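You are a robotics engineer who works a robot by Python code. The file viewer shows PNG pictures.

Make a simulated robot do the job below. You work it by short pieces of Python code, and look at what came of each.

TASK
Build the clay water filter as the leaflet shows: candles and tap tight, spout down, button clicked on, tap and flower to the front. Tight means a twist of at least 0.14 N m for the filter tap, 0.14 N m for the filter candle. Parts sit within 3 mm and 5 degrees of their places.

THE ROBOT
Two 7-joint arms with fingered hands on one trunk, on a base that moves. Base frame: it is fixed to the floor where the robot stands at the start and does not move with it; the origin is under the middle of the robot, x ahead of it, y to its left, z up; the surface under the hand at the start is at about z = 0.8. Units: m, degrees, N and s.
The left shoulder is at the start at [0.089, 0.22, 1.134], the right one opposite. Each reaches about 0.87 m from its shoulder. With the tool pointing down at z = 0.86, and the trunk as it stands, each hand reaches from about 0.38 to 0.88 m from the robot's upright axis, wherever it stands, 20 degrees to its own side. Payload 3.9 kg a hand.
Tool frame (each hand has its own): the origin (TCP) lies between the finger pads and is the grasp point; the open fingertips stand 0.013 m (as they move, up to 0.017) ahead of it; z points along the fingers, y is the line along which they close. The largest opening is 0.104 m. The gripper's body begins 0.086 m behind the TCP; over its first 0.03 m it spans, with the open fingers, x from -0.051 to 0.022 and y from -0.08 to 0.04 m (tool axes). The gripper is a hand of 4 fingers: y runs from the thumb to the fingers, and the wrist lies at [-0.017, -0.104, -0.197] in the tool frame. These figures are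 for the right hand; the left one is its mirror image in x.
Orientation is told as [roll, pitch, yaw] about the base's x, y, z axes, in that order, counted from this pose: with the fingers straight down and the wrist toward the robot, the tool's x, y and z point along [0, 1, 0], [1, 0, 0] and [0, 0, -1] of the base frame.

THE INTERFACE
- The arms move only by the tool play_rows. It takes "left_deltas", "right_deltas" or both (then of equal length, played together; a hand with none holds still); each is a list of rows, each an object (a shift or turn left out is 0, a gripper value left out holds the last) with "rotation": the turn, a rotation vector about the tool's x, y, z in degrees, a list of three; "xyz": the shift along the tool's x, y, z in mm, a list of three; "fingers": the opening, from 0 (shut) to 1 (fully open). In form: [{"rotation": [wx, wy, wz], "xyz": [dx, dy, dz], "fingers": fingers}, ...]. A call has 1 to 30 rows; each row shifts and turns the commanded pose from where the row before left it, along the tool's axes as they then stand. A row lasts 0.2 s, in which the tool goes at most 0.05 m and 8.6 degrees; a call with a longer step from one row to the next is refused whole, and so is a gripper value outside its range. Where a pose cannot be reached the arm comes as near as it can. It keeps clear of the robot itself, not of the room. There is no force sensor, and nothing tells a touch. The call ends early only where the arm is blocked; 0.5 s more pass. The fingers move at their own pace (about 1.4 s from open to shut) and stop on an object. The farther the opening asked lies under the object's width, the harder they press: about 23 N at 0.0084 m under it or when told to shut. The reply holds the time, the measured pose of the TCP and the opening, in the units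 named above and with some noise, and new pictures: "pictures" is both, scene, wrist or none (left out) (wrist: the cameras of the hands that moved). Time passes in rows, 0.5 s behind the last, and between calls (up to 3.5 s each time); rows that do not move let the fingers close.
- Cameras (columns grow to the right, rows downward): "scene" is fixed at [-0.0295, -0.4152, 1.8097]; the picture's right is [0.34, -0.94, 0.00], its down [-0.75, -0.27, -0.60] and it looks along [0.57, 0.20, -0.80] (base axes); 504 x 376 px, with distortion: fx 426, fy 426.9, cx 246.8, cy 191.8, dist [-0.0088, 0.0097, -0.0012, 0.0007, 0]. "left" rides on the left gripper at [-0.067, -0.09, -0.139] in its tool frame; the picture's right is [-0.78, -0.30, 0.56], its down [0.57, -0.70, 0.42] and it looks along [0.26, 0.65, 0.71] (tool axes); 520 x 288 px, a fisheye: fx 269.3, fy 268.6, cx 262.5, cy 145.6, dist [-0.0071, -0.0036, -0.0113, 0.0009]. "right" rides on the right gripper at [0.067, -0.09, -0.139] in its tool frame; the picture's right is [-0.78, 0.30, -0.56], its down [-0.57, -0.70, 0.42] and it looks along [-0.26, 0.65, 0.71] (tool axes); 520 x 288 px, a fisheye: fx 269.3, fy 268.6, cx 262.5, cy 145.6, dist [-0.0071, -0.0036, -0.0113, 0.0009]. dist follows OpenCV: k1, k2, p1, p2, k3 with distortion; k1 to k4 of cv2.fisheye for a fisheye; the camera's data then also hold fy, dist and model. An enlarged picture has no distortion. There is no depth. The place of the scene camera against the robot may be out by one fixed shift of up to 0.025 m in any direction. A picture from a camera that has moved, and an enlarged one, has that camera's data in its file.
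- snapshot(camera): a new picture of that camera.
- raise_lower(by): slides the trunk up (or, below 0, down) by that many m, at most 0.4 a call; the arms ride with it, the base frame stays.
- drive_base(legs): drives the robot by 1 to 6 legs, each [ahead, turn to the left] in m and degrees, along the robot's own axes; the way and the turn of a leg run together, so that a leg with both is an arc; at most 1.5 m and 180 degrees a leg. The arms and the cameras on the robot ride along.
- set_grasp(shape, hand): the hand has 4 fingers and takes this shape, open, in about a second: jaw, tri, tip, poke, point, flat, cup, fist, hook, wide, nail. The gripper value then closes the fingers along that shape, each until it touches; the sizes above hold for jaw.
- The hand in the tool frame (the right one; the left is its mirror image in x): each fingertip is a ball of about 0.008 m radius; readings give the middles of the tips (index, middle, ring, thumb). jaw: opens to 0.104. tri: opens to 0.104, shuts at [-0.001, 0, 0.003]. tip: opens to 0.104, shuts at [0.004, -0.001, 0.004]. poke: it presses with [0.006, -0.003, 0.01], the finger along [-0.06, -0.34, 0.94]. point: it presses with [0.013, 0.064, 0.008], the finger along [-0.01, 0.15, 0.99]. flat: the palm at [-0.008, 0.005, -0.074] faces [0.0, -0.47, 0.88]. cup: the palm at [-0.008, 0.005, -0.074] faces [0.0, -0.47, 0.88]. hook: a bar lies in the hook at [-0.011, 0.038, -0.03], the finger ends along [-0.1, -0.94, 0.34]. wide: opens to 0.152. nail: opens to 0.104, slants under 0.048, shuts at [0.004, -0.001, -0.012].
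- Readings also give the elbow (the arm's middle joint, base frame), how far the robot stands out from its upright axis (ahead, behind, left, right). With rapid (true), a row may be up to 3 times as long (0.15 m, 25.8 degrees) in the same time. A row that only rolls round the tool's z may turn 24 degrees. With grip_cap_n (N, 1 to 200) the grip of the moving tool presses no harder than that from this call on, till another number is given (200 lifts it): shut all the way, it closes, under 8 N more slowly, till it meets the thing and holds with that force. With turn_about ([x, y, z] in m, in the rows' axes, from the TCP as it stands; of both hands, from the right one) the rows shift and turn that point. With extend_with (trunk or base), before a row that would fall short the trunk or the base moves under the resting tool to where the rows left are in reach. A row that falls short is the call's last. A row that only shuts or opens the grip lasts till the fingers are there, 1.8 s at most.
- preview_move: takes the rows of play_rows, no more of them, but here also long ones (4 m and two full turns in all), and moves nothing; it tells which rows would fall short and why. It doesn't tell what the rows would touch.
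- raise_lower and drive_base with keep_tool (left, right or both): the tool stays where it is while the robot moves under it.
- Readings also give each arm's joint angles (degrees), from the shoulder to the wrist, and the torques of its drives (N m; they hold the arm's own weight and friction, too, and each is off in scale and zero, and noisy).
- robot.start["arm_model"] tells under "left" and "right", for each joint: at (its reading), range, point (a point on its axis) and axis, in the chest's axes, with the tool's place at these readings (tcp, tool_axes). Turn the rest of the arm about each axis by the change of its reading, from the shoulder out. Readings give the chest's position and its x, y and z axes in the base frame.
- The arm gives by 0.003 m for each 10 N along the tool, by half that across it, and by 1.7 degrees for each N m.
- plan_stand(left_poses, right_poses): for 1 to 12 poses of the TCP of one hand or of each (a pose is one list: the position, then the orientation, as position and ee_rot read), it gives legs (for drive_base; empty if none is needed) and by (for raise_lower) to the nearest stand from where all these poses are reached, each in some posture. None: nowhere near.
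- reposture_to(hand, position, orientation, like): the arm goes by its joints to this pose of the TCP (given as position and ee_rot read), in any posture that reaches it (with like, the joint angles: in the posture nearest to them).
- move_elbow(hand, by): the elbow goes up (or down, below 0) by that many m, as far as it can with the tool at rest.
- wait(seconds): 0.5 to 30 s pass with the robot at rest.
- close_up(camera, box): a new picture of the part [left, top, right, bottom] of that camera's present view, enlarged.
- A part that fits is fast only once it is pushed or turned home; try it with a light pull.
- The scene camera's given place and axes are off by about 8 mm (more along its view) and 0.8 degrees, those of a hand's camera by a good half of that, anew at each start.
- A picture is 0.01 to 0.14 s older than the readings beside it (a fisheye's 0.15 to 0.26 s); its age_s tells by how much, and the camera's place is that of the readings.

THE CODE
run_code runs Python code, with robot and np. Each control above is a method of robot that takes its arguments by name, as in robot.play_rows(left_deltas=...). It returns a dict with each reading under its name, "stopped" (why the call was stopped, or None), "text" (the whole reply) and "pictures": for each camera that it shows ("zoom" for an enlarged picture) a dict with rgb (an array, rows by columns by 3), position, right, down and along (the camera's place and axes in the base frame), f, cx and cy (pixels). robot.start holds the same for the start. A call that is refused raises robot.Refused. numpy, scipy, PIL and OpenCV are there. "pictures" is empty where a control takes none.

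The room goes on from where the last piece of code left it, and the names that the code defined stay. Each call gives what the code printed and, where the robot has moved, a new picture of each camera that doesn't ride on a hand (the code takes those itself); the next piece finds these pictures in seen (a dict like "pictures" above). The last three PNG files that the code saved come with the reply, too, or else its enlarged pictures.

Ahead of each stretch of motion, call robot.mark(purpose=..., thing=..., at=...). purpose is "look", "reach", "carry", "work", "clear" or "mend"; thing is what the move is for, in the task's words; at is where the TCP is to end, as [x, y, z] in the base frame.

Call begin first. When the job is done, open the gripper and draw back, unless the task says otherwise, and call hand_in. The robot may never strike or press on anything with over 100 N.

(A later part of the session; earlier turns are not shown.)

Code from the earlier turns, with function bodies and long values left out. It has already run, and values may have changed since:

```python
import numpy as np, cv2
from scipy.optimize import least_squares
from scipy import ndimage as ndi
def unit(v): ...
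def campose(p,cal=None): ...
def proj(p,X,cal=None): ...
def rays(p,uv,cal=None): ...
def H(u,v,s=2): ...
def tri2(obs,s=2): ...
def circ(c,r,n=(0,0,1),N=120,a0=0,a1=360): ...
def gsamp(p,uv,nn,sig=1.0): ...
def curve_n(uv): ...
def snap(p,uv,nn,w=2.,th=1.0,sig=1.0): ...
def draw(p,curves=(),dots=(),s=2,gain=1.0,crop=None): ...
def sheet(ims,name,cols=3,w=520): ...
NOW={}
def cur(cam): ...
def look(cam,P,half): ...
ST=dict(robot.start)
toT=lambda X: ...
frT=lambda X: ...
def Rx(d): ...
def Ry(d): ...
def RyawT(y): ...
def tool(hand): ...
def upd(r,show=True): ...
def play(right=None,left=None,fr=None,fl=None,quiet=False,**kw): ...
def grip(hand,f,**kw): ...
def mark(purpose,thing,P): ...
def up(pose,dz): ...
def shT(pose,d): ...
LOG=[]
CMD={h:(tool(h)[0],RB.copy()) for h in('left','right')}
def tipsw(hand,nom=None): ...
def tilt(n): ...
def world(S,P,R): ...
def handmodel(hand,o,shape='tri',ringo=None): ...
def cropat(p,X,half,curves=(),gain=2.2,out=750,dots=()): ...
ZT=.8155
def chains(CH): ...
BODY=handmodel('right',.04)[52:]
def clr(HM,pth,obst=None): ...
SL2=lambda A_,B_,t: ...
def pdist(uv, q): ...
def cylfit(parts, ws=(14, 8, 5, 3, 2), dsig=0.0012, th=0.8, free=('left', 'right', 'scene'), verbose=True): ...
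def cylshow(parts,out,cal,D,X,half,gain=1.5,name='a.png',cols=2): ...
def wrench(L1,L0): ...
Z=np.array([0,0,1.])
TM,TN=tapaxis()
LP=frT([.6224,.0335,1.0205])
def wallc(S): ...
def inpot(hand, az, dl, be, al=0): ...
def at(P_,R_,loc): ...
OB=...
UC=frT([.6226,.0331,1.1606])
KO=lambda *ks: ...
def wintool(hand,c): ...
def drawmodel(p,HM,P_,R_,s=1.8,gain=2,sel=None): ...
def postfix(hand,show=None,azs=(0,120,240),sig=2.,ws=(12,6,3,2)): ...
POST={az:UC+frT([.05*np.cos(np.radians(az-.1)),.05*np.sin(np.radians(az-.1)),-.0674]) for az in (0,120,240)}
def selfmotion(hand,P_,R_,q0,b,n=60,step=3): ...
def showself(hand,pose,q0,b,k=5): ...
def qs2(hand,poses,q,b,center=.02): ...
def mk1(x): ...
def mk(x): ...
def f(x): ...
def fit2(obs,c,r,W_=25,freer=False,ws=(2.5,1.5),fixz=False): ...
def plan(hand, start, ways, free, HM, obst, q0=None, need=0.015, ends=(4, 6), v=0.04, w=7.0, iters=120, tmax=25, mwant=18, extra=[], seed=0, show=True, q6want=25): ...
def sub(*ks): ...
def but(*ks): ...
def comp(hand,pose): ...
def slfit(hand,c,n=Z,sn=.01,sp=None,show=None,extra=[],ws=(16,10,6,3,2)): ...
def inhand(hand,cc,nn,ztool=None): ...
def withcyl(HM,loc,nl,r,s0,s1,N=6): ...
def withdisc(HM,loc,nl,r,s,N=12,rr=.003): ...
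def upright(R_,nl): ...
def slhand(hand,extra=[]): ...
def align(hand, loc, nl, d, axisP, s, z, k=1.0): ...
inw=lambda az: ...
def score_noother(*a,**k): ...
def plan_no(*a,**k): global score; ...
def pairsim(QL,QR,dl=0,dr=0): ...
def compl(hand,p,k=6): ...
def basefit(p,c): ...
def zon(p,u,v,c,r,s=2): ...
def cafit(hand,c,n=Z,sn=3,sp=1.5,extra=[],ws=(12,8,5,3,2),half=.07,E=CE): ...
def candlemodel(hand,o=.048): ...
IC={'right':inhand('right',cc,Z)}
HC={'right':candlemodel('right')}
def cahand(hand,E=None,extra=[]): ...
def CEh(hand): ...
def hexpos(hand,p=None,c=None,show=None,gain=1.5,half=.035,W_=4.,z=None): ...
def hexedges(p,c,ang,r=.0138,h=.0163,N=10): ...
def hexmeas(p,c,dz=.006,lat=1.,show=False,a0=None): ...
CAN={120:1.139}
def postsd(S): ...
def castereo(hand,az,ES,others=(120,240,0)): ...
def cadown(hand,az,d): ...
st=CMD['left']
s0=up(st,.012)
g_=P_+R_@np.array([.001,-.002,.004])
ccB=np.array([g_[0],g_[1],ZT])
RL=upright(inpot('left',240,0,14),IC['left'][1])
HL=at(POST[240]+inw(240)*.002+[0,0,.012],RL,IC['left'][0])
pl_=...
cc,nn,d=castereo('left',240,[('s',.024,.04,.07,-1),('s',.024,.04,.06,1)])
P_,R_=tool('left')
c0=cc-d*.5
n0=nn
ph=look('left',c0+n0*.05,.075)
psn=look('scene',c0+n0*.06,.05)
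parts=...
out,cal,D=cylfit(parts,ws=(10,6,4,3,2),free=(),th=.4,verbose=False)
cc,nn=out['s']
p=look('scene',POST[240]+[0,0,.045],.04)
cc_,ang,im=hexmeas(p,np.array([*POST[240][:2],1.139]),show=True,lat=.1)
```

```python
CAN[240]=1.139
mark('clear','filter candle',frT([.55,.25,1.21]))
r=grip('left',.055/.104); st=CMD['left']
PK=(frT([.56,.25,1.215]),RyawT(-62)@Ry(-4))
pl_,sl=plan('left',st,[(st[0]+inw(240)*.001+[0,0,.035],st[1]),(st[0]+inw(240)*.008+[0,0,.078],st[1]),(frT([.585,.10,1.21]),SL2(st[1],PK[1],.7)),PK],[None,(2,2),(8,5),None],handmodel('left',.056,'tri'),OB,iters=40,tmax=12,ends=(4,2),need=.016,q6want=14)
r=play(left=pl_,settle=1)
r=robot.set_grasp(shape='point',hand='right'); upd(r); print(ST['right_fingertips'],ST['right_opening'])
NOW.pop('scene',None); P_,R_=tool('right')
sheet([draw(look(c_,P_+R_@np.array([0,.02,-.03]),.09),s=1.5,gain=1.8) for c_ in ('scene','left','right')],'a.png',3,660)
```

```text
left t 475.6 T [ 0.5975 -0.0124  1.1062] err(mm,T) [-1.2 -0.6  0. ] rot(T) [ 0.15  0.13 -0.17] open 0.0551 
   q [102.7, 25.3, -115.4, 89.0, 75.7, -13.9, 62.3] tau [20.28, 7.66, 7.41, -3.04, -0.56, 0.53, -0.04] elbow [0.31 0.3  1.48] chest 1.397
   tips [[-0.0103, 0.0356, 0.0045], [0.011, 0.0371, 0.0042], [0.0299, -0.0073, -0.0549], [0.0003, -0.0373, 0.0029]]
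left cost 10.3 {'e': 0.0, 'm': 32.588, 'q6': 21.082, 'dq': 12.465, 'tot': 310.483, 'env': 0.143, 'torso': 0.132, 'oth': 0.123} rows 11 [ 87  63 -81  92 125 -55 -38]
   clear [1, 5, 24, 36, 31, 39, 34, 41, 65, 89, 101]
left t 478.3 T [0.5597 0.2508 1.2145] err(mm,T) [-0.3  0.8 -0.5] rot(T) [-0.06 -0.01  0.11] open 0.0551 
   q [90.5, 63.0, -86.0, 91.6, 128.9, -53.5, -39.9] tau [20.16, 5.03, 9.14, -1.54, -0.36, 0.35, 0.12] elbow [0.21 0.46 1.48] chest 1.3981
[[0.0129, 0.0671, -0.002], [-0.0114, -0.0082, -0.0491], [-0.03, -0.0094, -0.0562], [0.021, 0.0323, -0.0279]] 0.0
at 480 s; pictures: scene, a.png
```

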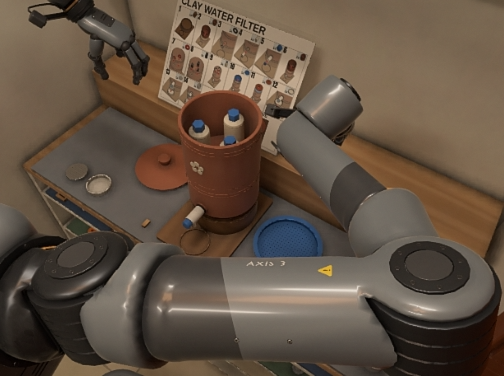

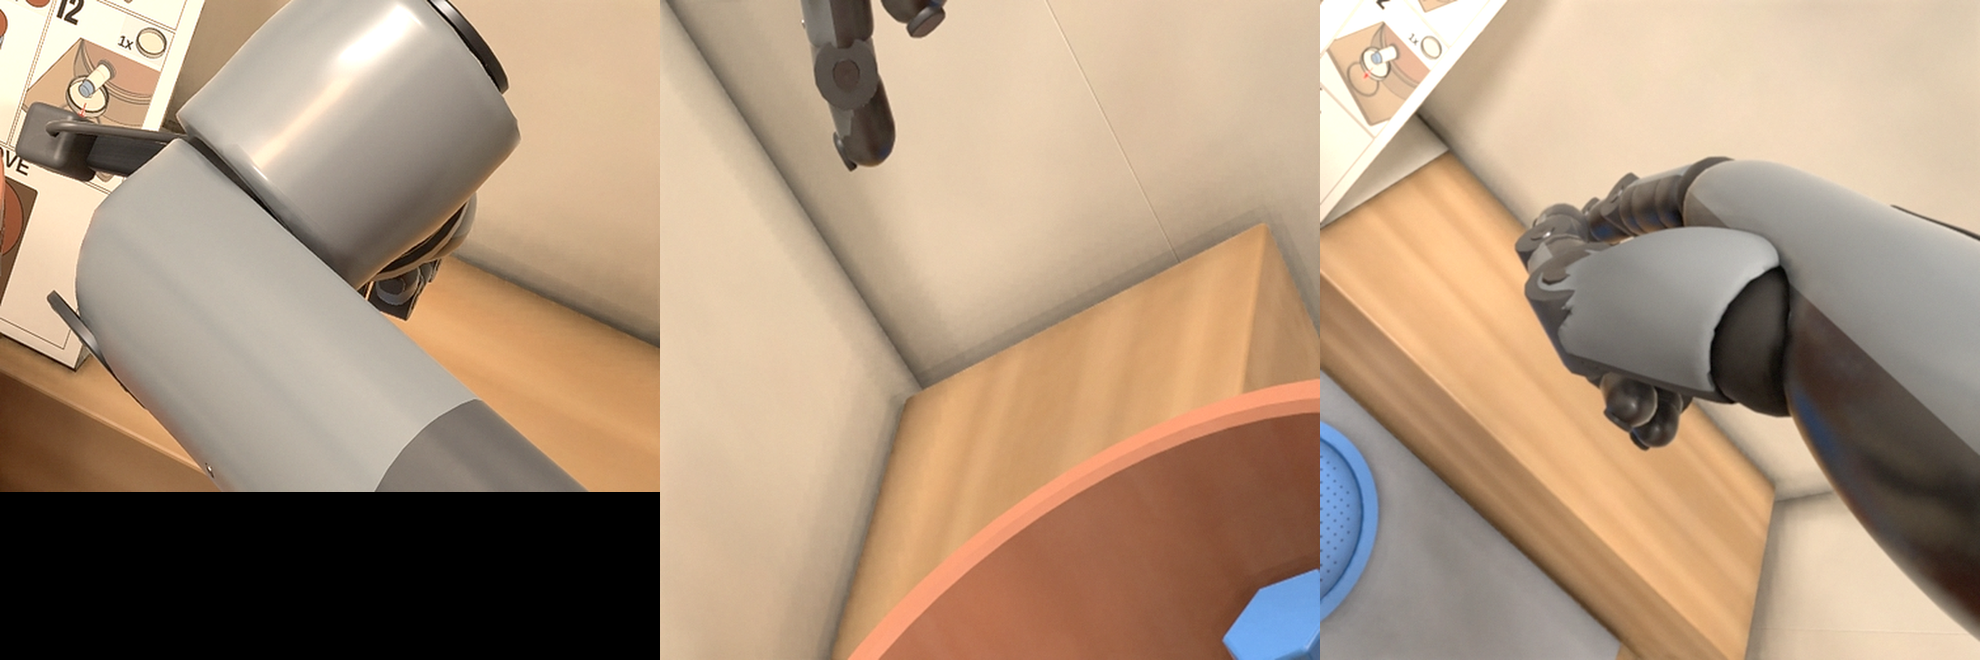

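```python
TIP=np.array([.0129,.0665,-.002])
HP=np.vstack([chains([([(.012,.029,-.08),(.0125,.056,-.044),(.013,.064,-.019),TIP],[.011,.011,.0098,.008]),
   ([(-.012,.033,-.083),(-.012,.030,-.033),(-.011,.003,-.031),(-.011,-.008,-.049)],[.011,.011,.01,.008]),
   ([(-.038,.029,-.082),(-.034,.023,-.035),(-.031,-.003,-.035),(-.03,-.009,-.056)],[.011,.011,.01,.008]),
   ([(.008,-.026,-.092),(.012,-.022,-.07),(.016,-.018,-.045),(.019,.013,-.032),(.021,.0323,-.028)],[.016,.018,.0135,.0105,.009])]),BODY])
P_,R_=tool('right'); p=look('right',P_+R_@np.array([0,.02,-.03]),.09); im=drawmodel(p,HP,P_,R_,s=1.5,sel=[i for i in range(52) if i%4==3])
pl=cur('left'); sheet([im,draw(pl,[np.array([np.r_[POST[a][:2],1.139] for a in POST])],s=2,gain=1.3)],'a.png',2,900)
def ring(az,R_,rad,z,a0,a1,N):
    return [at(np.r_[POST[az][:2],zz]+frT([rad*np.cos(np.radians(t)),rad*np.sin(np.radians(t)),0]),R_,TIP) for t,zz in zip(np.linspace(a0,a1,N),np.broadcast_to(z,N))]
def lean(R_): v=toT(-R_@unit(TIP-np.array([.0127,.060,-.031]))); return np.round(np.degrees([np.hypot(v[0],v[1]),np.arctan2(v[1],v[0])]))
for az,psis in ((0,(-20,0,20,40)),(120,(60,80,100,120)),(240,(150,170,190))):
    for psi in psis:
        out=[]
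        for al in (0,8,14):
            for be in (0,8):
                Rr=RyawT(psi)@Rx(al)@Ry(be); rg=ring(az,Rr,.0205,1.125,0,330,12)
                out.append((round(min(wallc(world(HP,*q)) for q in rg)*1000,1),al,be,lean(Rr).tolist()))
        print(az,psi,sorted(out)[::-1][:4])
```

```text
0 -20 [(5.1, 0, 8, [15.0, -167.0]), (5.1, 0, 0, [13.0, 162.0]), (4.2, 8, 8, [9.0, -140.0]), (3.4, 8, 0, [5.0, 165.0])]
0 0 [(4.8, 0, 0, [13.0, -178.0]), (3.4, 8, 0, [5.0, -175.0]), (1.6, 14, 0, [1.0, -16.0]), (0.2, 8, 8, [9.0, -120.0])]
0 20 [(-4.1, 14, 0, [1.0, 4.0]), (-7.9, 8, 0, [5.0, -155.0]), (-10.7, 14, 8, [8.0, -61.0]), (-12.0, 0, 0, [13.0, -158.0])]
0 40 [(-4.8, 14, 0, [1.0, 24.0]), (-7.9, 8, 0, [5.0, -135.0]), (-10.7, 14, 8, [8.0, -41.0]), (-13.5, 0, 0, [13.0, -138.0])]
120 60 [(4.4, 14, 8, [8.0, -21.0]), (1.5, 14, 0, [1.0, 44.0]), (-0.1, 8, 8, [9.0, -60.0]), (-3.0, 8, 0, [5.0, -115.0])]
120 80 [(4.8, 8, 8, [9.0, -40.0]), (3.4, 14, 8, [8.0, -1.0]), (3.3, 8, 0, [5.0, -95.0]), (1.9, 14, 0, [1.0, 64.0])]
120 100 [(5.1, 0, 8, [15.0, -47.0]), (5.1, 0, 0, [13.0, -78.0]), (4.2, 8, 8, [9.0, -20.0]), (3.4, 8, 0, [5.0, -75.0])]
120 120 [(4.8, 0, 0, [13.0, -58.0]), (3.4, 8, 0, [5.0, -55.0]), (1.6, 14, 0, [1.0, 104.0]), (0.2, 8, 8, [9.0, 0.0])]
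240 150 [(-7.9, 14, 8, [8.0, 69.0]), (-9.8, 14, 0, [1.0, 134.0]), (-11.0, 8, 8, [9.0, 30.0]), (-12.4, 8, 0, [5.0, -25.0])]
240 170 [(-0.3, 14, 8, [8.0, 89.0]), (-3.4, 14, 0, [1.0, 154.0]), (-5.0, 8, 8, [9.0, 50.0]), (-8.3, 8, 0, [5.0, -5.0])]
240 190 [(5.1, 8, 8, [9.0, 70.0]), (3.9, 14, 8, [8.0, 109.0]), (2.7, 8, 0, [5.0, 15.0]), (2.1, 14, 0, [1.0, 174.0])]
at 480 s; pictures: a.png
```

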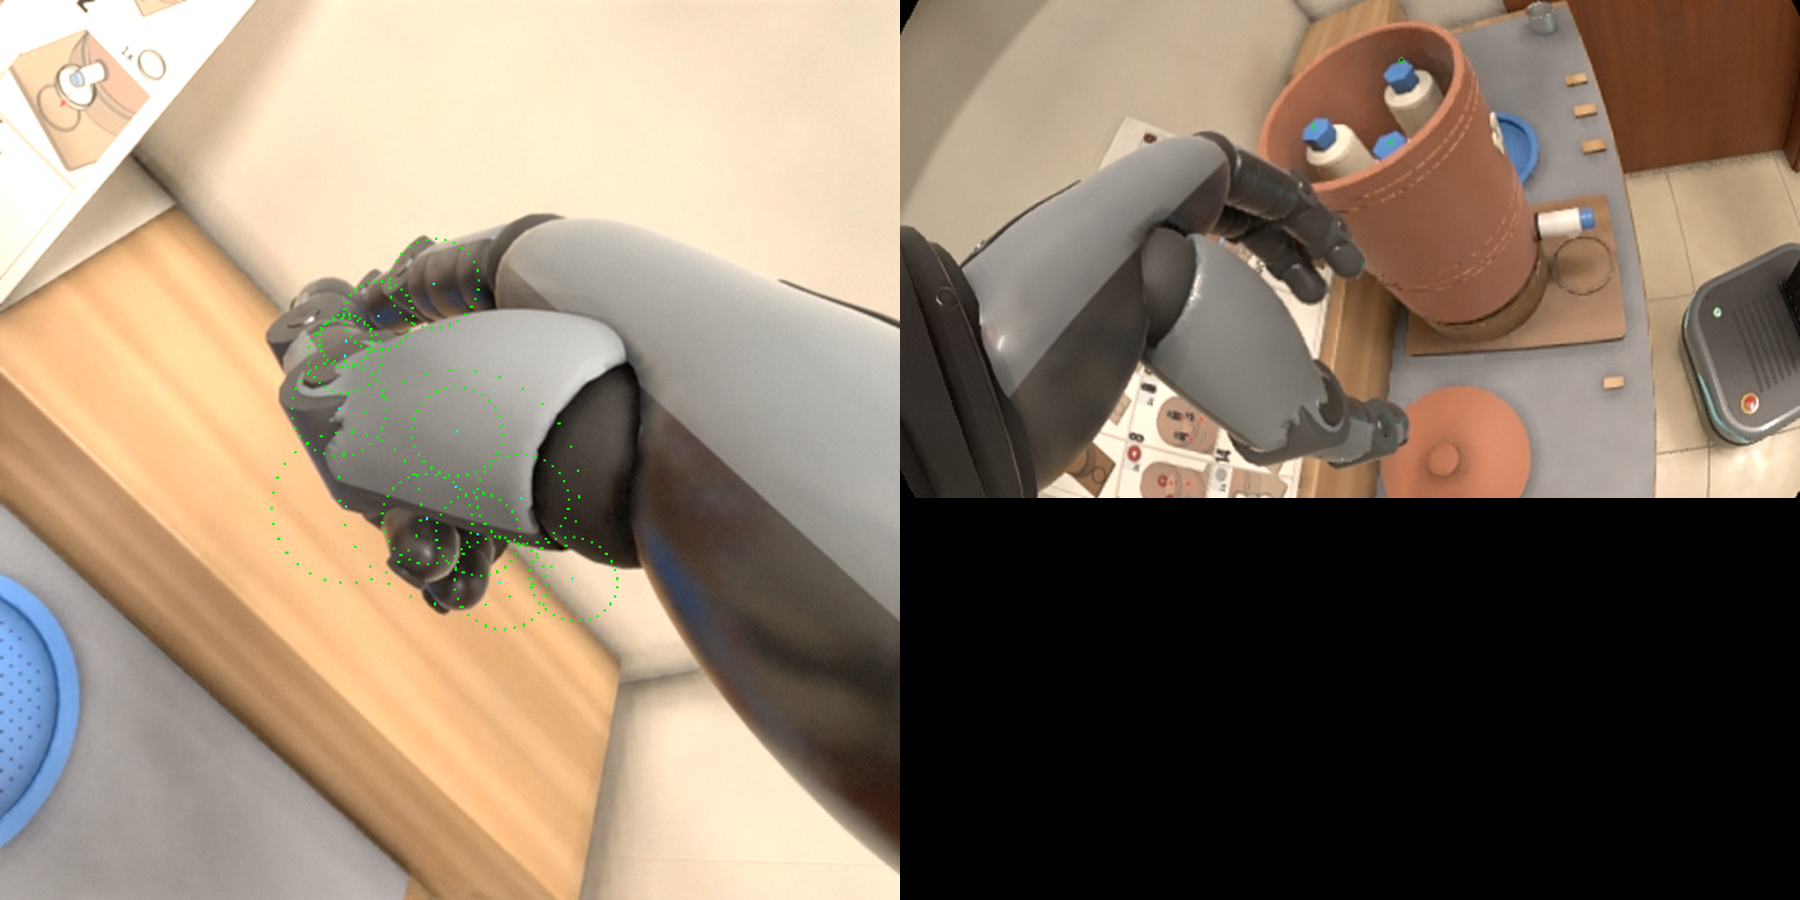

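```python
RP0=RyawT(-20)@Rx(4)@Ry(3); print(lean(RP0),min(wallc(world(HP,*q)) for q in ring(0,RP0,.0205,1.125,0,330,12)))
S0=ring(0,RP0,.028,1.136,180,180,1)[0]; st=CMD['right']
pr_,sr=plan('right',st,[(S0[0]+frT([0,-.06,.06]),SL2(st[1],RP0,.8)),up(S0,.03),S0],[(6,4),(2,2),None],HP,OB,extra=ring(0,RP0,.02,1.13,180,-180,9),iters=40,tmax=12,ends=(1,4),need=.018)
mark('reach','filter candle',S0[0])
r=play(right=compl('right',pr_,4),settle=3); print(ST['right_fingertips'])
d=postfix('right',azs=()); dl=postfix('left',azs=())
tp=tipsw('right')[0]-d; print('tip - hex',np.round(toT(tp-np.r_[POST[0][:2],1.1387])*1000,1))
NOW.pop('scene',None); ims=[]
for c_,dd in (('left',dl),('scene',0*d),('right',d)):
    p=look(c_,tp,.045); o_=campose(p)[0]; ims.append(draw(p,[circ(tp+dd,.008,unit(tp-o_),30),np.vstack(hexedges(p,np.r_[POST[0][:2],1.1387]+dd,41))],s=1.5,gain=1.6))
sheet(ims,'a.png',3,660)
```

```text
[   9. -179.] 0.004799513695607136
right cost 9.0 {'e': 0.0, 'm': 17.586, 'q6': 54.976, 'dq': 8.9, 'tot': 253.67, 'env': 0.095, 'torso': 0.182, 'oth': 0.053} rows 10 [ 78  55 -88 115  51 -84 119]
   clear [112, 91, 64, 40, 26, 26, 40, 27, 11, 6]
right t 482.9 T [0.577  0.0462 1.1382] err(mm,T) [-1.7 -1.6  1.8] rot(T) [-0.2   0.02  0.14] open 0.0961 
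   q [81.1, 55.5, -90.2, 117.1, 53.1, -83.9, 120.5] tau [14.91, 5.16, 8.33, -0.59, -1.3, -0.33, 0.08] elbow [ 0.42 -0.28  1.42] chest 1.3951
[[0.0136, 0.0633, -0.0003], [-0.0109, -0.0065, -0.0558], [-0.0302, -0.0094, -0.0613], [0.0183, 0.0301, -0.0262]]
pot seen shifted by (T mm) [-1.3  1.2 -0. ] [(154, 0.09)]
pot seen shifted by (T mm) [ 0.6 -0.6  0. ] [(135, 0.09)]
tip - hex [-30.2   3.3  -3.8]
at 483 s; pictures: scene, a.png
```

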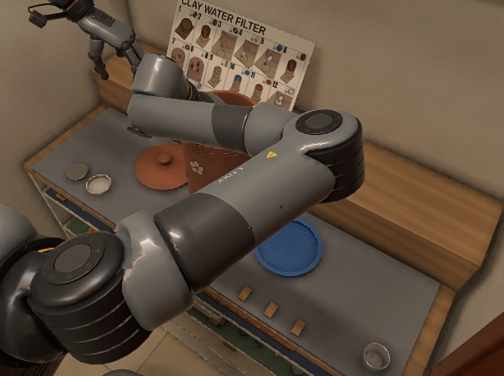

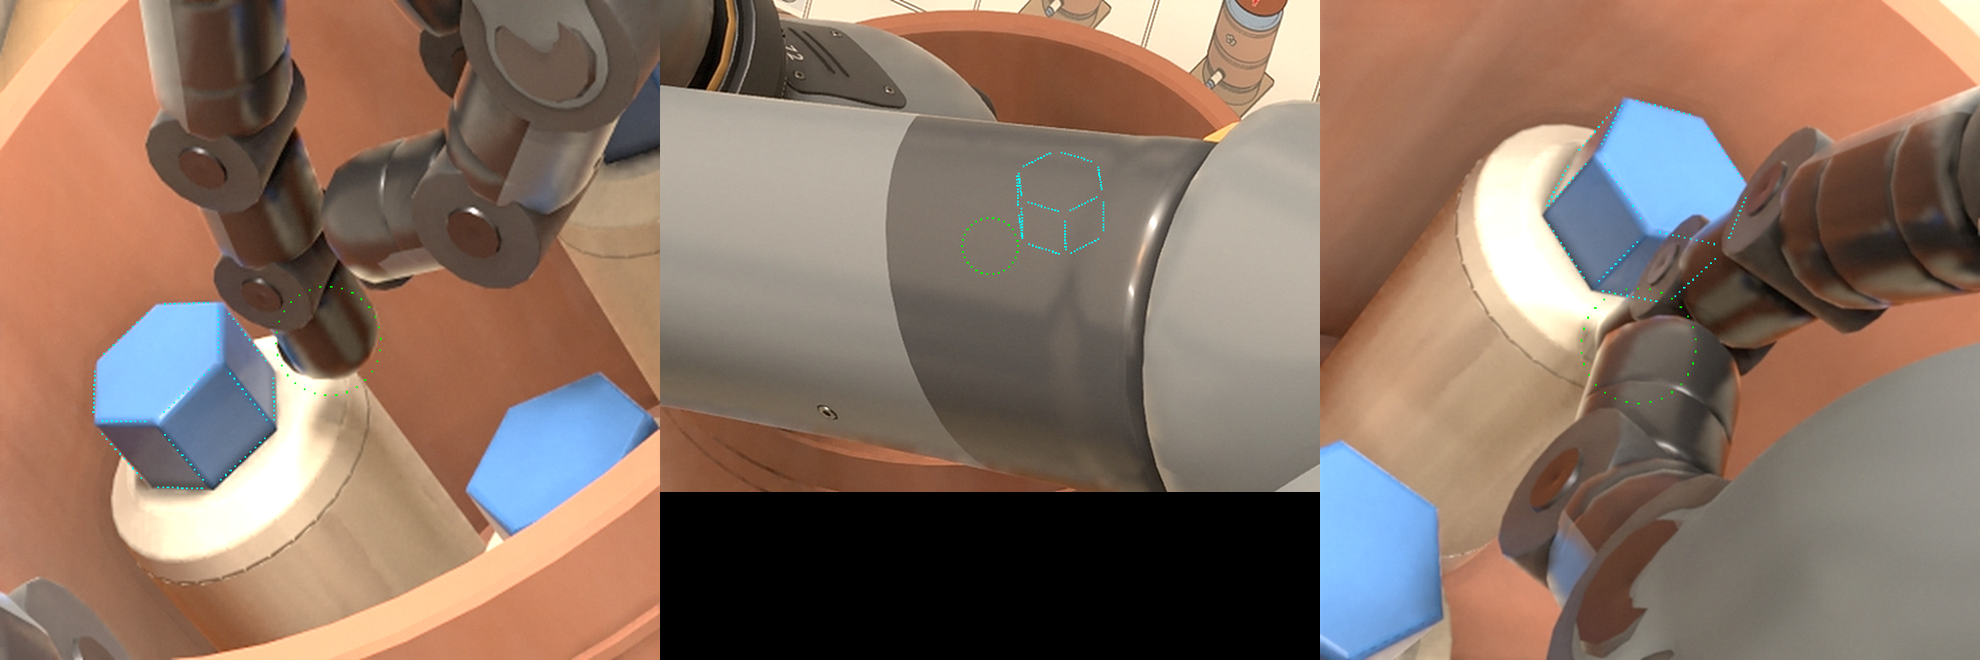

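```python
pL=look('left',tp,.045); pR=look('right',tp,.045); pL['p0']=pL['p0']-dl; pR['p0']=pR['p0']-d
P_,R_=tool('right'); P_=P_-d; sc=660/520
print(pL['rgb'].shape,pR['rgb'].shape)
for nm,a_,b_ in (('PIP',(203,167),(448,188)),('DIP',(262,293),(345,268)),('tIP',(474,232),(236,478))):
    X,e=tri2([(pL,*a_),(pR,*b_)],sc); print(nm,np.round(R_.T@(X-P_)*1000,1),e,np.round(toT(X-tp)*1000,1))
# ball from the left silhouette
o_,dv=rays(pL,H(332,333,sc)); X=o_+dv*((tp-o_)@dv); print('ball',np.round(toT(X-tp)*1000,1),np.round(R_.T@(X-P_)*1000,1))
cropat(pL,tp,.025,[circ(X,.007,unit(X-o_),40)],1.8).save('a.png')
```

```text
(520, 520, 3) (520, 520, 3)
PIP [ 21.5  51.8 -41.7] [0.2, 0.2] [-6.1  8.4 42.4]
DIP [ 20.5  59.7 -17.3] [0.2, 0.2] [-0.2  6.5 17.5]
tIP [ 26.5   7.7 -29.8] [0.0, 0.0] [-46.3  28.9  33.9]
ball [-0.8 -0.9  0.5] [12.5 62.8 -0.8]
at 483 s; pictures: a.png
```

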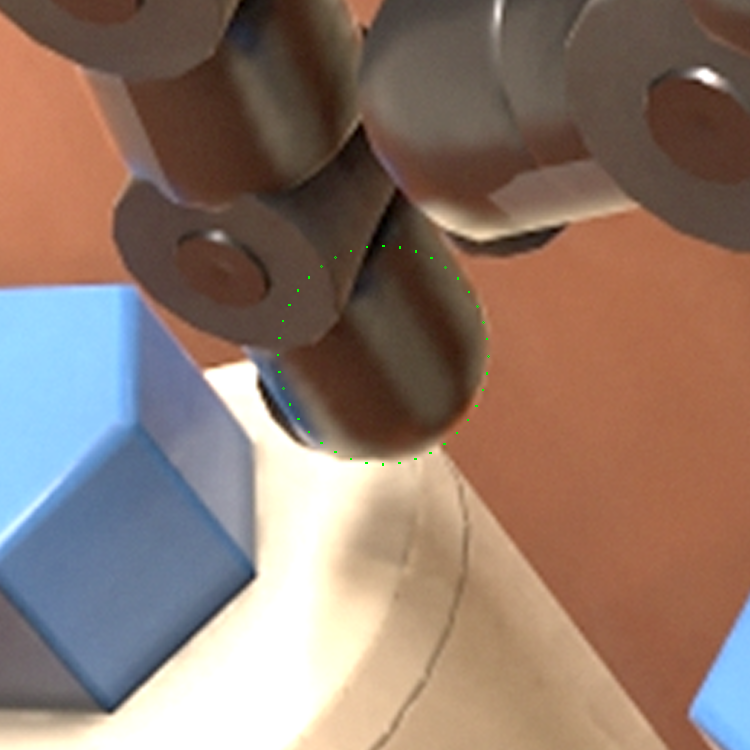

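```python
TIP=np.array([.013,.063,-.0005])
def tipnow(hand,d): P_,R_=tool(hand); return P_-d+R_@(TIP*[1 if hand=='right' else -1,1,1])
def circle(hand,az,tp,rads,angs,zs):
    st=CMD[hand]; return [(st[0]+(np.r_[POST[az][:2],z]+frT([r_*np.cos(np.radians(t)),r_*np.sin(np.radians(t)),0])-tp),st[1]) for r_,t,z in zip(rads,angs,zs)]
def hexl(az,z0,cam='left',d_=None,dz=.005):
    d_=dl if d_ is None else d_
    p=look(cam,np.r_[POST[az][:2],z0-.008],.03); cc_,ang,im=hexmeas(p,np.r_[POST[az][:2],z0]+d_,dz=dz,show=True,lat=.1); print('hex',az,'z %.4f ang %.1f'%(cc_[2]-d_[2],ang)); return cc_[2]-d_[2],ang,im
z0,a0,im0=hexl(0,1.1387)
tp=tipnow('right',d); angs=[165,145]+list(np.arange(115,-216,-30.)); N=len(angs)
pth=circle('right',0,tp,[.024,.0198]+[.019]*(N-2),angs,np.linspace(1.1347,1.1327,N))
mark('work','filter candle',pth[-1][0]); L0=LOG[-1]
r=play(right=pth,settle=2); print(ST['right_fingertips'][0],wrench(LOG[-1],L0))
z1,a1,im1=hexl(0,1.137); d=postfix('right',azs=()); tp=tipnow('right',d); v=toT(tp-np.r_[POST[0][:2],z1])*1000; print('tip',np.round(v,1),np.hypot(*v[:2]))
sheet([im0,im1],'a.png',2,600)
```

```text
hex 0 z 1.1386 ang 42.4
right t 486.5 T [0.5917 0.053  1.1365] err(mm,T) [-2.1 -2.9  2.3] rot(T) [-0.23  0.04  0.29] open 0.0961 
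   q [81.0, 53.3, -90.1, 113.0, 53.2, -82.8, 118.8] tau [14.9, 6.19, 7.91, -1.28, -1.45, -0.64, 0.12] elbow [ 0.42 -0.27  1.42] chest 1.3983
[0.0134, 0.062, -0.0002] (array([ 0.9, -1.6, -0.3]), array([ 0.1 , -0.12,  0.01]))
hex 0 z 1.1379 ang 17.8
pot seen shifted by (T mm) [-1.2 -0.1 -0.2] [(140, 0.08)]
tip [-16.1  11.   -4.4] 19.49867074082457
at 487 s; pictures: scene, a.png
```

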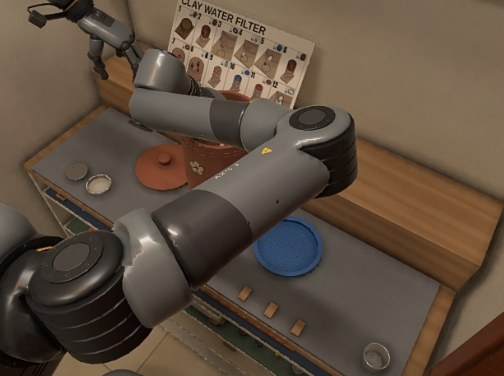

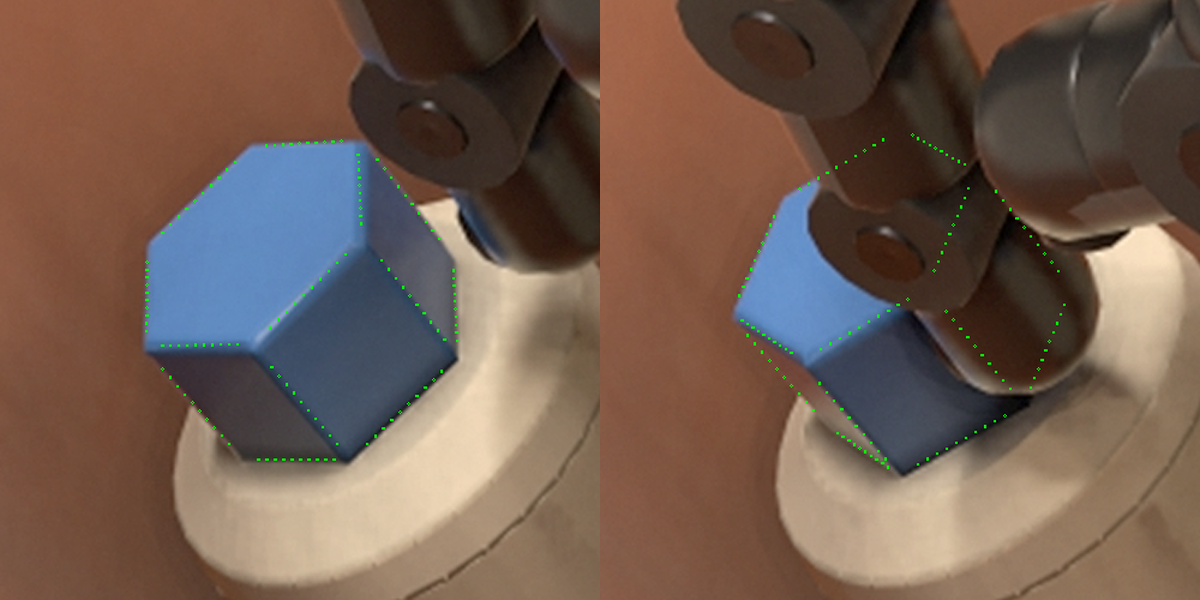

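```python
HL_=[(z0,a0),(z1,a1)]; ims=[]; t0=145
ctr0=CMD['right'][0]-(tp-np.r_[POST[0][:2],0])*[1,1,0]-[0,0,tp[2]]    # command offset for a tip at (axis, z=0)
def circ2(hand,ctr,rads,angs,zs): return [(ctr+frT([r_*np.cos(np.radians(t)),r_*np.sin(np.radians(t)),z]),CMD[hand][1]) for r_,t,z in zip(rads,angs,zs)]
def cenoff(hand,az,d): tp=tipnow(hand,d); return CMD[hand][0]-(tp-np.r_[POST[az][:2],0])
ctr=cenoff('right',0,d); print(np.round(toT(ctr-ctr0)*1000,1))
for k in range(2):
    angs=t0-30*np.arange(1,7); zt=HL_[-1][0]-.0048
    r=play(right=circ2('right',ctr,[.0177]*6,angs,np.linspace(zt,zt-.0006,6)),settle=1,quiet=True); t0=angs[-1]
    z1,a1,im1=hexl(0,HL_[-1][0]-.0005,dz=.002); HL_.append((z1,a1)); ims.append(im1)
    d=postfix('right',azs=()); v=toT(tipnow('right',d)-np.r_[POST[0][:2],z1])*1000; print('tip',np.round(v,1),round(np.hypot(*v[:2]),1),ST['right_fingertips'][0],ST['right_joint torques'])
sheet(ims,'a.png',2,600)
```

```text
[0. 0. 0.]
hex 0 z 1.1348 ang 41.9
pot seen shifted by (T mm) [-0.3 -0.7 -0.1] [(148, 0.09)]
tip [ 14.3 -11.7  -1.9] 18.5 [0.0128, 0.064, -0.0011] [15.92, 3.7, 7.94, -0.32, -0.98, -0.13, 0.06]
hex 0 z 1.1364 ang 35.3
pot seen shifted by (T mm) [ 0.6 -0.8 -0.7] [(138, 0.12)]
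tip [-15.3  10.5  -7.4] 18.5 [0.0134, 0.0621, 0.0005] [15.26, 6.35, 8.17, -1.14, -1.53, -0.48, 0.11]
at 490 s; pictures: scene, a.png
```

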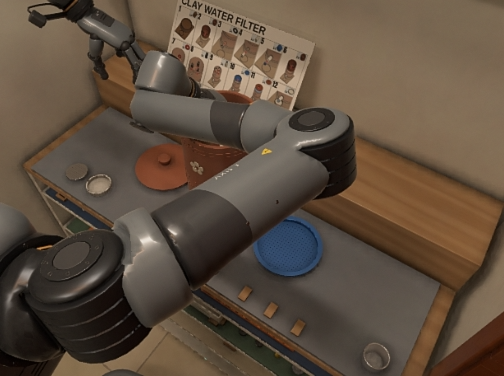

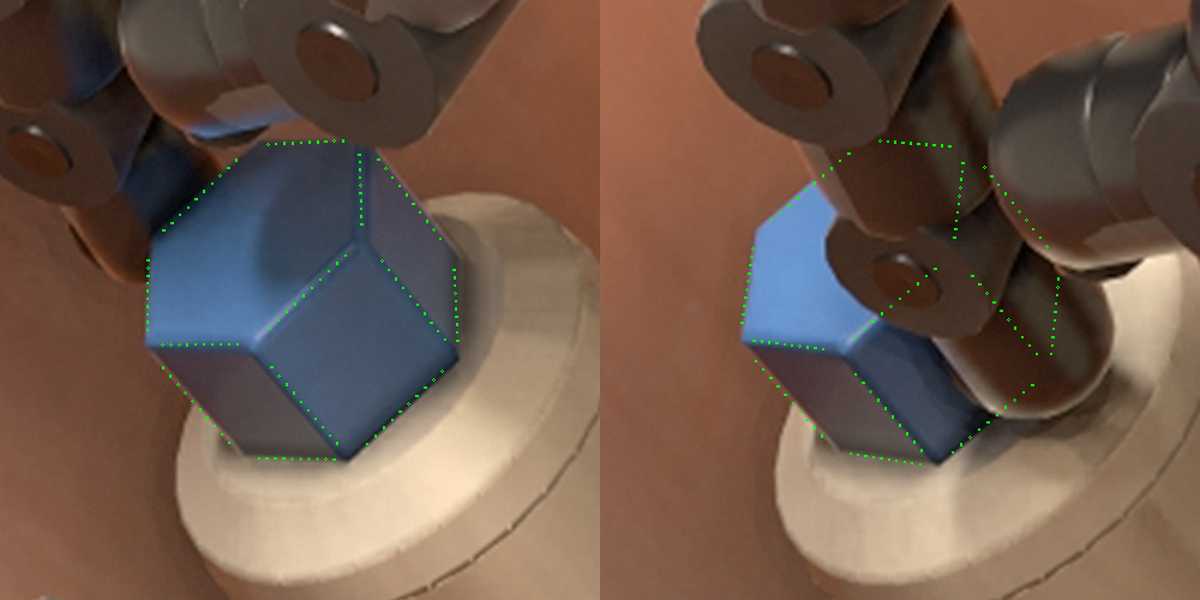

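```python
def hexmeas2(p,c,dz=.005,show=True):
    a=np.asarray(p['rgb'],float); blue=ndi.binary_dilation((a[...,2]>1.3*a[...,0]+6),iterations=3)
    isb=lambda uv:blue[np.clip(uv[:,1].round().astype(int),0,blue.shape[0]-1),np.clip(uv[:,0].round().astype(int),0,blue.shape[1]-1)]
    k=p['f']/np.linalg.norm(c-p['p0'])/1000; sig=float(max(1.,round(k*.35)))
    side=unit(np.cross(Z,c-p['p0']))
    def sc(x):
        U=[proj(p,E) for E in hexedges(p,c+[0,0,x[0]/1000]+side*x[2]/1000,x[1])]; uv=np.vstack(U); nn=np.vstack([curve_n(u) for u in U])
        return (np.minimum(gsamp(p,uv,nn,sig),9/sig)*isb(uv)).sum()/len(uv)
    x=np.array(max(([z,ang,0.] for z in np.arange(-dz*1000,dz*1000+1e-6,.6) for ang in np.arange(0,60,3.)),key=sc))
    for w in (1.,.6,.4):
        un=lambda y:hexedges(p,c+[0,0,y[0]/1000]+side*y[2]/1000,y[1]); E0=un(x); D=[]
        for i,E in enumerate(E0):
            uv=proj(p,E); q=snap(p,uv,curve_n(uv),max(1.5,w*k),.5,1. if k<4 else 1.5); q=q[isb(q)] if len(q) else q
            if len(q)>2: D.append((i,q))
        def f(y):
            Es=un(y); Es=Es if len(Es)==len(E0) else E0
            return np.concatenate([pdist(proj(p,Es[i]),q)/k/.2 for i,q in D]+[[y[2]]])
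        x=least_squares(f,x,loss='cauchy',x_scale=[1,3,1]).x
    cc=c+[0,0,x[0]/1000]+side*x[2]/1000
    return cc[2],x[1]%60,(cropat(p,cc-[0,0,.008],.028,[np.vstack(hexedges(p,cc,x[1]))],1.3,500) if show else None),x[2]
def hexes(cam,azs,z0=1.135,dz=.007):
    if cam=='scene': NOW.pop('scene',None); d_=np.zeros(3)
    else:
        import io,contextlib
        with contextlib.redirect_stdout(io.StringIO()): d_=postfix(cam,azs=())
    out={}; ims=[]
    for az in azs:
        p=look(cam,np.r_[POST[az][:2],z0-.008],.03); z,ang,im,sd=hexmeas2(p,np.r_[POST[az][:2],z0]+d_,dz); out[az]=(z-d_[2],ang); ims.append(im)
        print(cam,'hex',az,'z %.4f ang %.1f side %.1f'%(z-d_[2],ang,sd))
    return out,ims
o,ims=hexes('left',(0,120,240)); sheet(ims,'a.png',3,500)
```

```text
left hex 0 z 1.1371 ang 35.5 side 0.0
left hex 120 z 1.1390 ang 6.8 side 0.4
left hex 240 z 1.1382 ang 54.6 side -0.4
at 490 s; pictures: a.png
```

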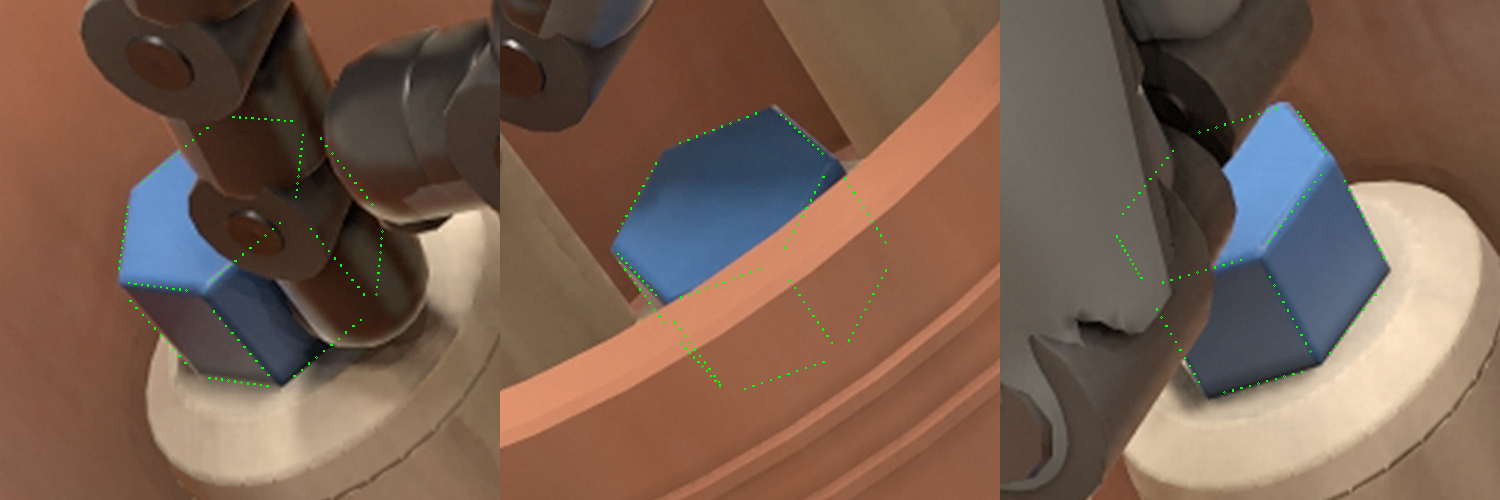

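```python
zc=o[0][0]; angs=t0-30*np.arange(1,13)
r=play(right=circ2('right',ctr,[.0168]+[.016]*11,angs,np.linspace(zc-.005,zc-.0062,12)),settle=1); t0=angs[-1]; print(ST['right_fingertips'][0])
o,ims=hexes('left',(0,240),dz=.005); d=postfix('right',azs=()); v=toT(tipnow('right',d)-np.r_[POST[0][:2],o[0][0]])*1000; print('tip',np.round(v,1),round(np.hypot(*v[:2]),1))
sheet(ims,'a.png',3,500)
```

```text
right t 493.3 T [0.5936 0.0502 1.1353] err(mm,T) [-3.2 -3.8  3.7] rot(T) [-0.27 -0.01  0.3 ] open 0.0958 
   q [79.9, 53.4, -89.4, 112.5, 52.5, -82.8, 118.2] tau [14.58, 5.94, 7.93, -1.77, -1.49, -0.36, 0.06] elbow [ 0.42 -0.28  1.42] chest 1.3975
[0.0138, 0.0616, 0.0011]
left hex 0 z 1.1362 ang 34.8 side -0.4
left hex 240 z 1.1382 ang 56.8 side -0.5
pot seen shifted by (T mm) [-1.2 -1.4  1.3] [(145, 0.11)]
tip [-14.2   9.6  -5.5] 17.2
at 493 s; pictures: scene, a.png
```

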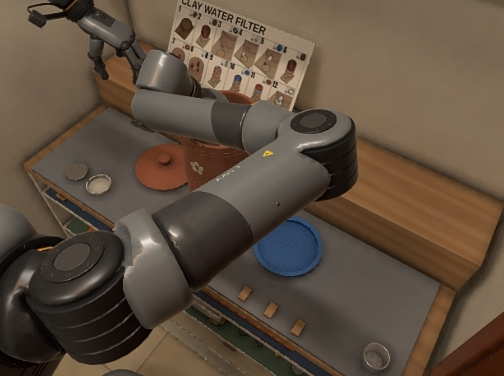

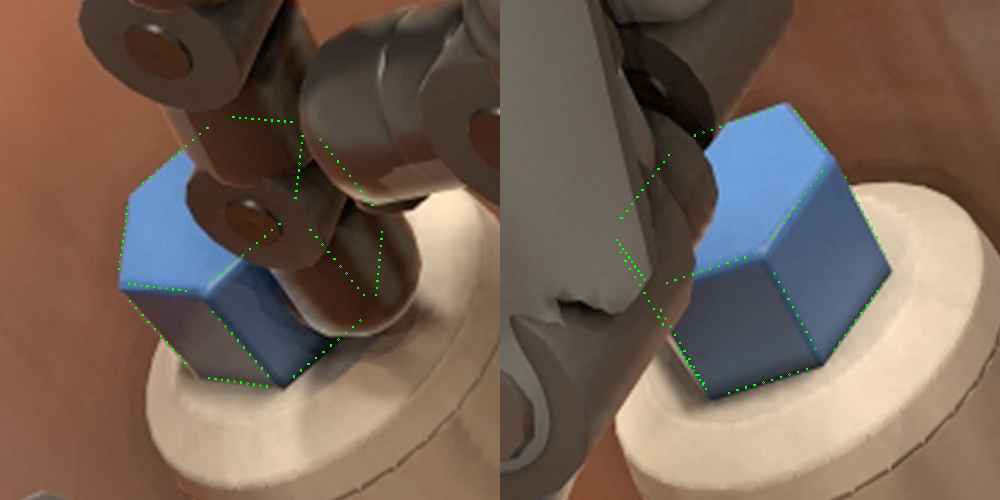

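```python
def spin(hand,az,ctr,t0,zc,turns,R=.0165,step=30,rate=.00095):
    N=int(round(360*turns/step)); angs=t0-step*np.arange(1,N+1)
    r=play(**{hand:circ2(hand,ctr,[R]*N,angs,np.linspace(zc-.005,zc-.005-rate*turns,N))},settle=1); print(ST[hand+'_fingertips'][0]); return angs[-1]
t0=spin('right',0,ctr,t0,o[0][0],2)
o,ims=hexes('left',(0,240),dz=.005); d=postfix('right',azs=()); v=toT(tipnow('right',d)-np.r_[POST[0][:2],o[0][0]])*1000; print('tip',np.round(v,1),round(np.hypot(*v[:2]),1))
sheet(ims,'a.png',3,500)
```

```text
right t 498.8 T [0.5939 0.0507 1.1311] err(mm,T) [-2.5 -3.6  1.1] rot(T) [-0.24 -0.07  0.2 ] open 0.0958 
   q [80.2, 53.5, -90.0, 112.6, 52.5, -82.4, 118.5] tau [14.44, 5.91, 8.33, -1.13, -1.54, -0.57, 0.11] elbow [ 0.42 -0.28  1.42] chest 1.3971
[0.0138, 0.0616, 0.0011]
left hex 0 z 1.1343 ang 31.9 side -0.3
left hex 240 z 1.1382 ang 56.7 side -0.6
pot seen shifted by (T mm) [-0.2 -1.7 -0.2] [(146, 0.15)]
tip [-14.9  10.2  -6.2] 18.1
at 499 s; pictures: scene, a.png
```

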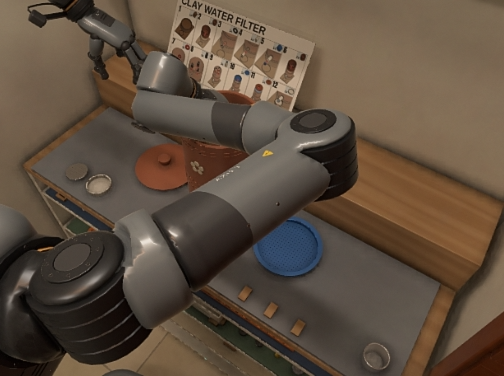

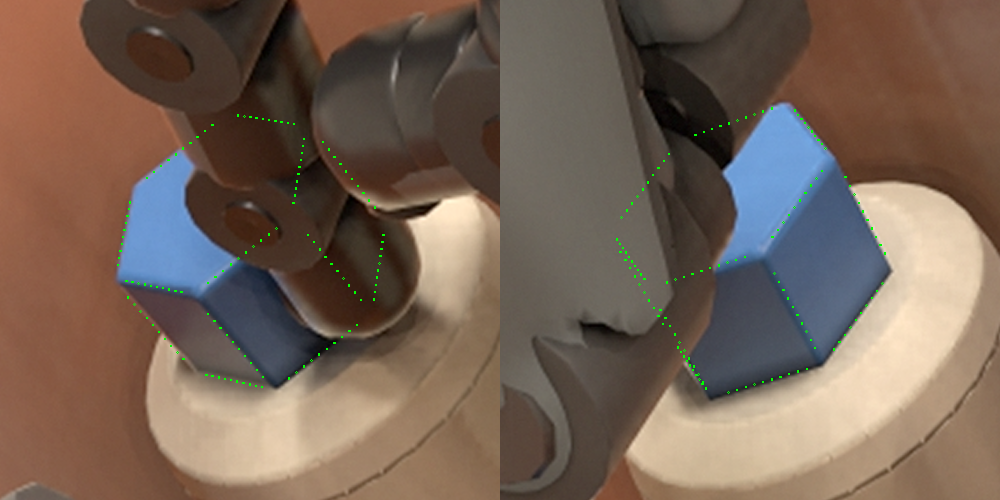

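```python
t0=spin('right',0,ctr,t0,o[0][0],.5,rate=.0005)
o,ims=hexes('left',(0,240),dz=.005); d=postfix('right',azs=()); v=toT(tipnow('right',d)-np.r_[POST[0][:2],o[0][0]])*1000; print('tip',np.round(v,1),round(np.hypot(*v[:2]),1))
sheet(ims,'a.png',3,500)
```

```text
right t 500.7 T [0.623  0.0317 1.1303] err(mm,T) [-0.4 -3.6  0.6] rot(T) [-0.29 -0.16  0.06] open 0.0003 
   q [79.2, 54.9, -89.9, 108.9, 52.1, -79.2, 114.6] tau [15.27, 4.5, 8.04, 0.05, -0.87, -0.14, 0.05] elbow [ 0.42 -0.28  1.42] chest 1.4017
[0.0132, 0.0651, -0.0016]
left hex 0 z 1.1335 ang 39.3 side -0.4
left hex 240 z 1.1384 ang 56.2 side -0.7
pot seen shifted by (T mm) [ 1.  -0.4 -1.9] [(160, 0.09)]
tip [ 13.  -10.2  -4.3] 16.5
at 501 s; pictures: scene, a.png
```

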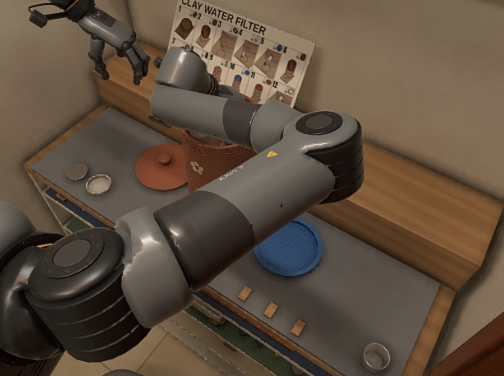

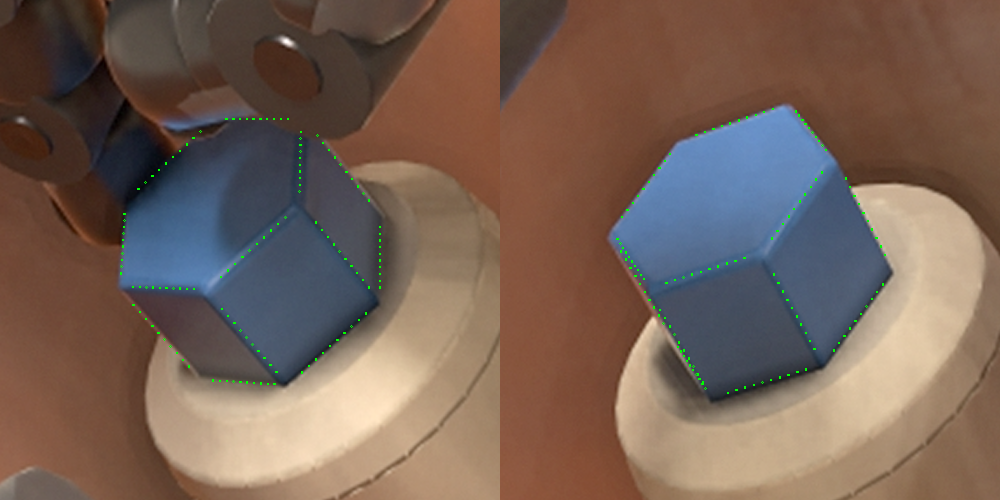

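```python
t0=spin('right',0,ctr,t0,o[0][0]-.0003,1,rate=.0008)
o,ims=hexes('left',(0,240),z0=1.133,dz=.006); d=postfix('right',azs=()); v=toT(tipnow('right',d)-np.r_[POST[0][:2],o[0][0]])*1000; print('tip',np.round(v,1),round(np.hypot(*v[:2]),1))
sheet(ims,'a.png',3,500)
```

```text
right t 503.8 T [0.6206 0.04   1.1323] err(mm,T) [-2.8  4.7  4.2] rot(T) [ 0.02 -0.5   1.75] open 0.0958 
   q [79.3, 55.1, -89.7, 109.4, 51.7, -78.3, 113.7] tau [11.9, 10.1, 4.48, -3.89, -0.23, -2.98, 0.33] elbow [ 0.41 -0.29  1.42] chest 1.3984
[0.0132, 0.0632, -0.0008]
left hex 0 z 1.1284 ang 4.4 side -0.0
left hex 240 z 1.1326 ang 3.2 side 0.0
pot seen shifted by (T mm) [ 0.5 -1.2  0.5] [(71, 0.18)]
tip [11.3  0.8  0.7] 11.4
at 504 s; pictures: scene, a.png
```

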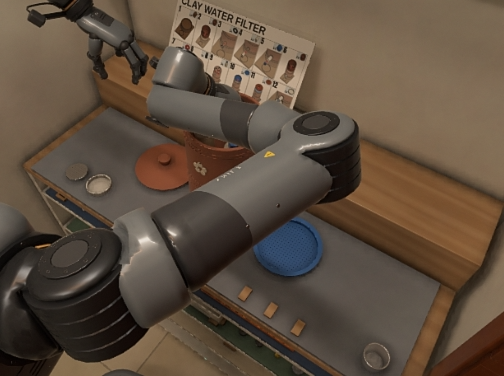

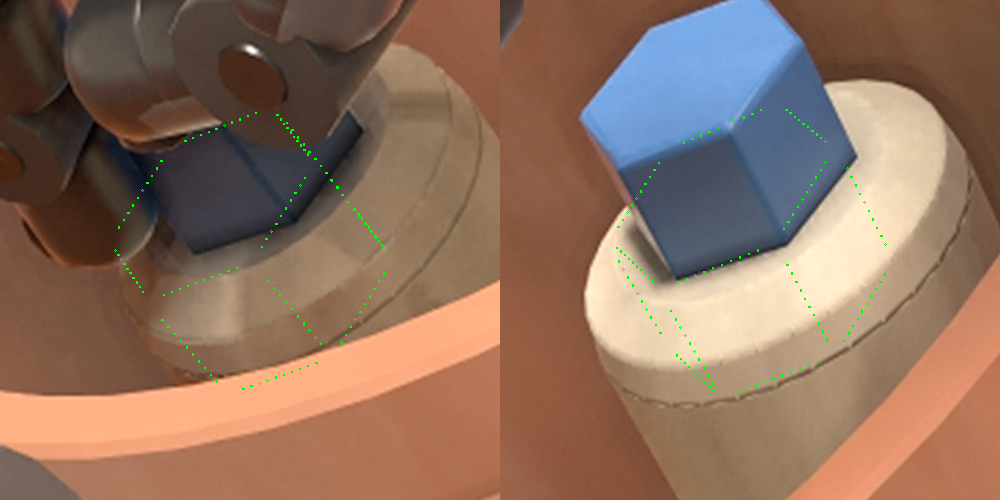

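```python
NOW.pop('scene',None)
pS=look('scene',UC-[0,0,.15],.2); pL=look('left',UC-[0,0,.14],.22); pR=look('right',UC-[0,0,.03],.16)
cv=[circ(UC,.0917),circ(LP,.0917),circ(frT([.6224,.0335,.895]),.0917),np.array([TM,TM-frT([.06,0,0])])]
sheet([draw(p,cv,s=1000/p['rgb'].shape[1],gain=1.5) for p in (pS,pL)],'a.png',2,1000); draw(pR,cv[:1],s=1.8,gain=1.5).save('b.png')
print(wrench(LOG[-1],[L for L in LOG if L[0]=='right'][-2]))
```

```text
(array([ 3.1, -8.6, -2.5]), array([-0.51,  0.22, -0.93]))
at 504 s; pictures: a.png, b.png
```

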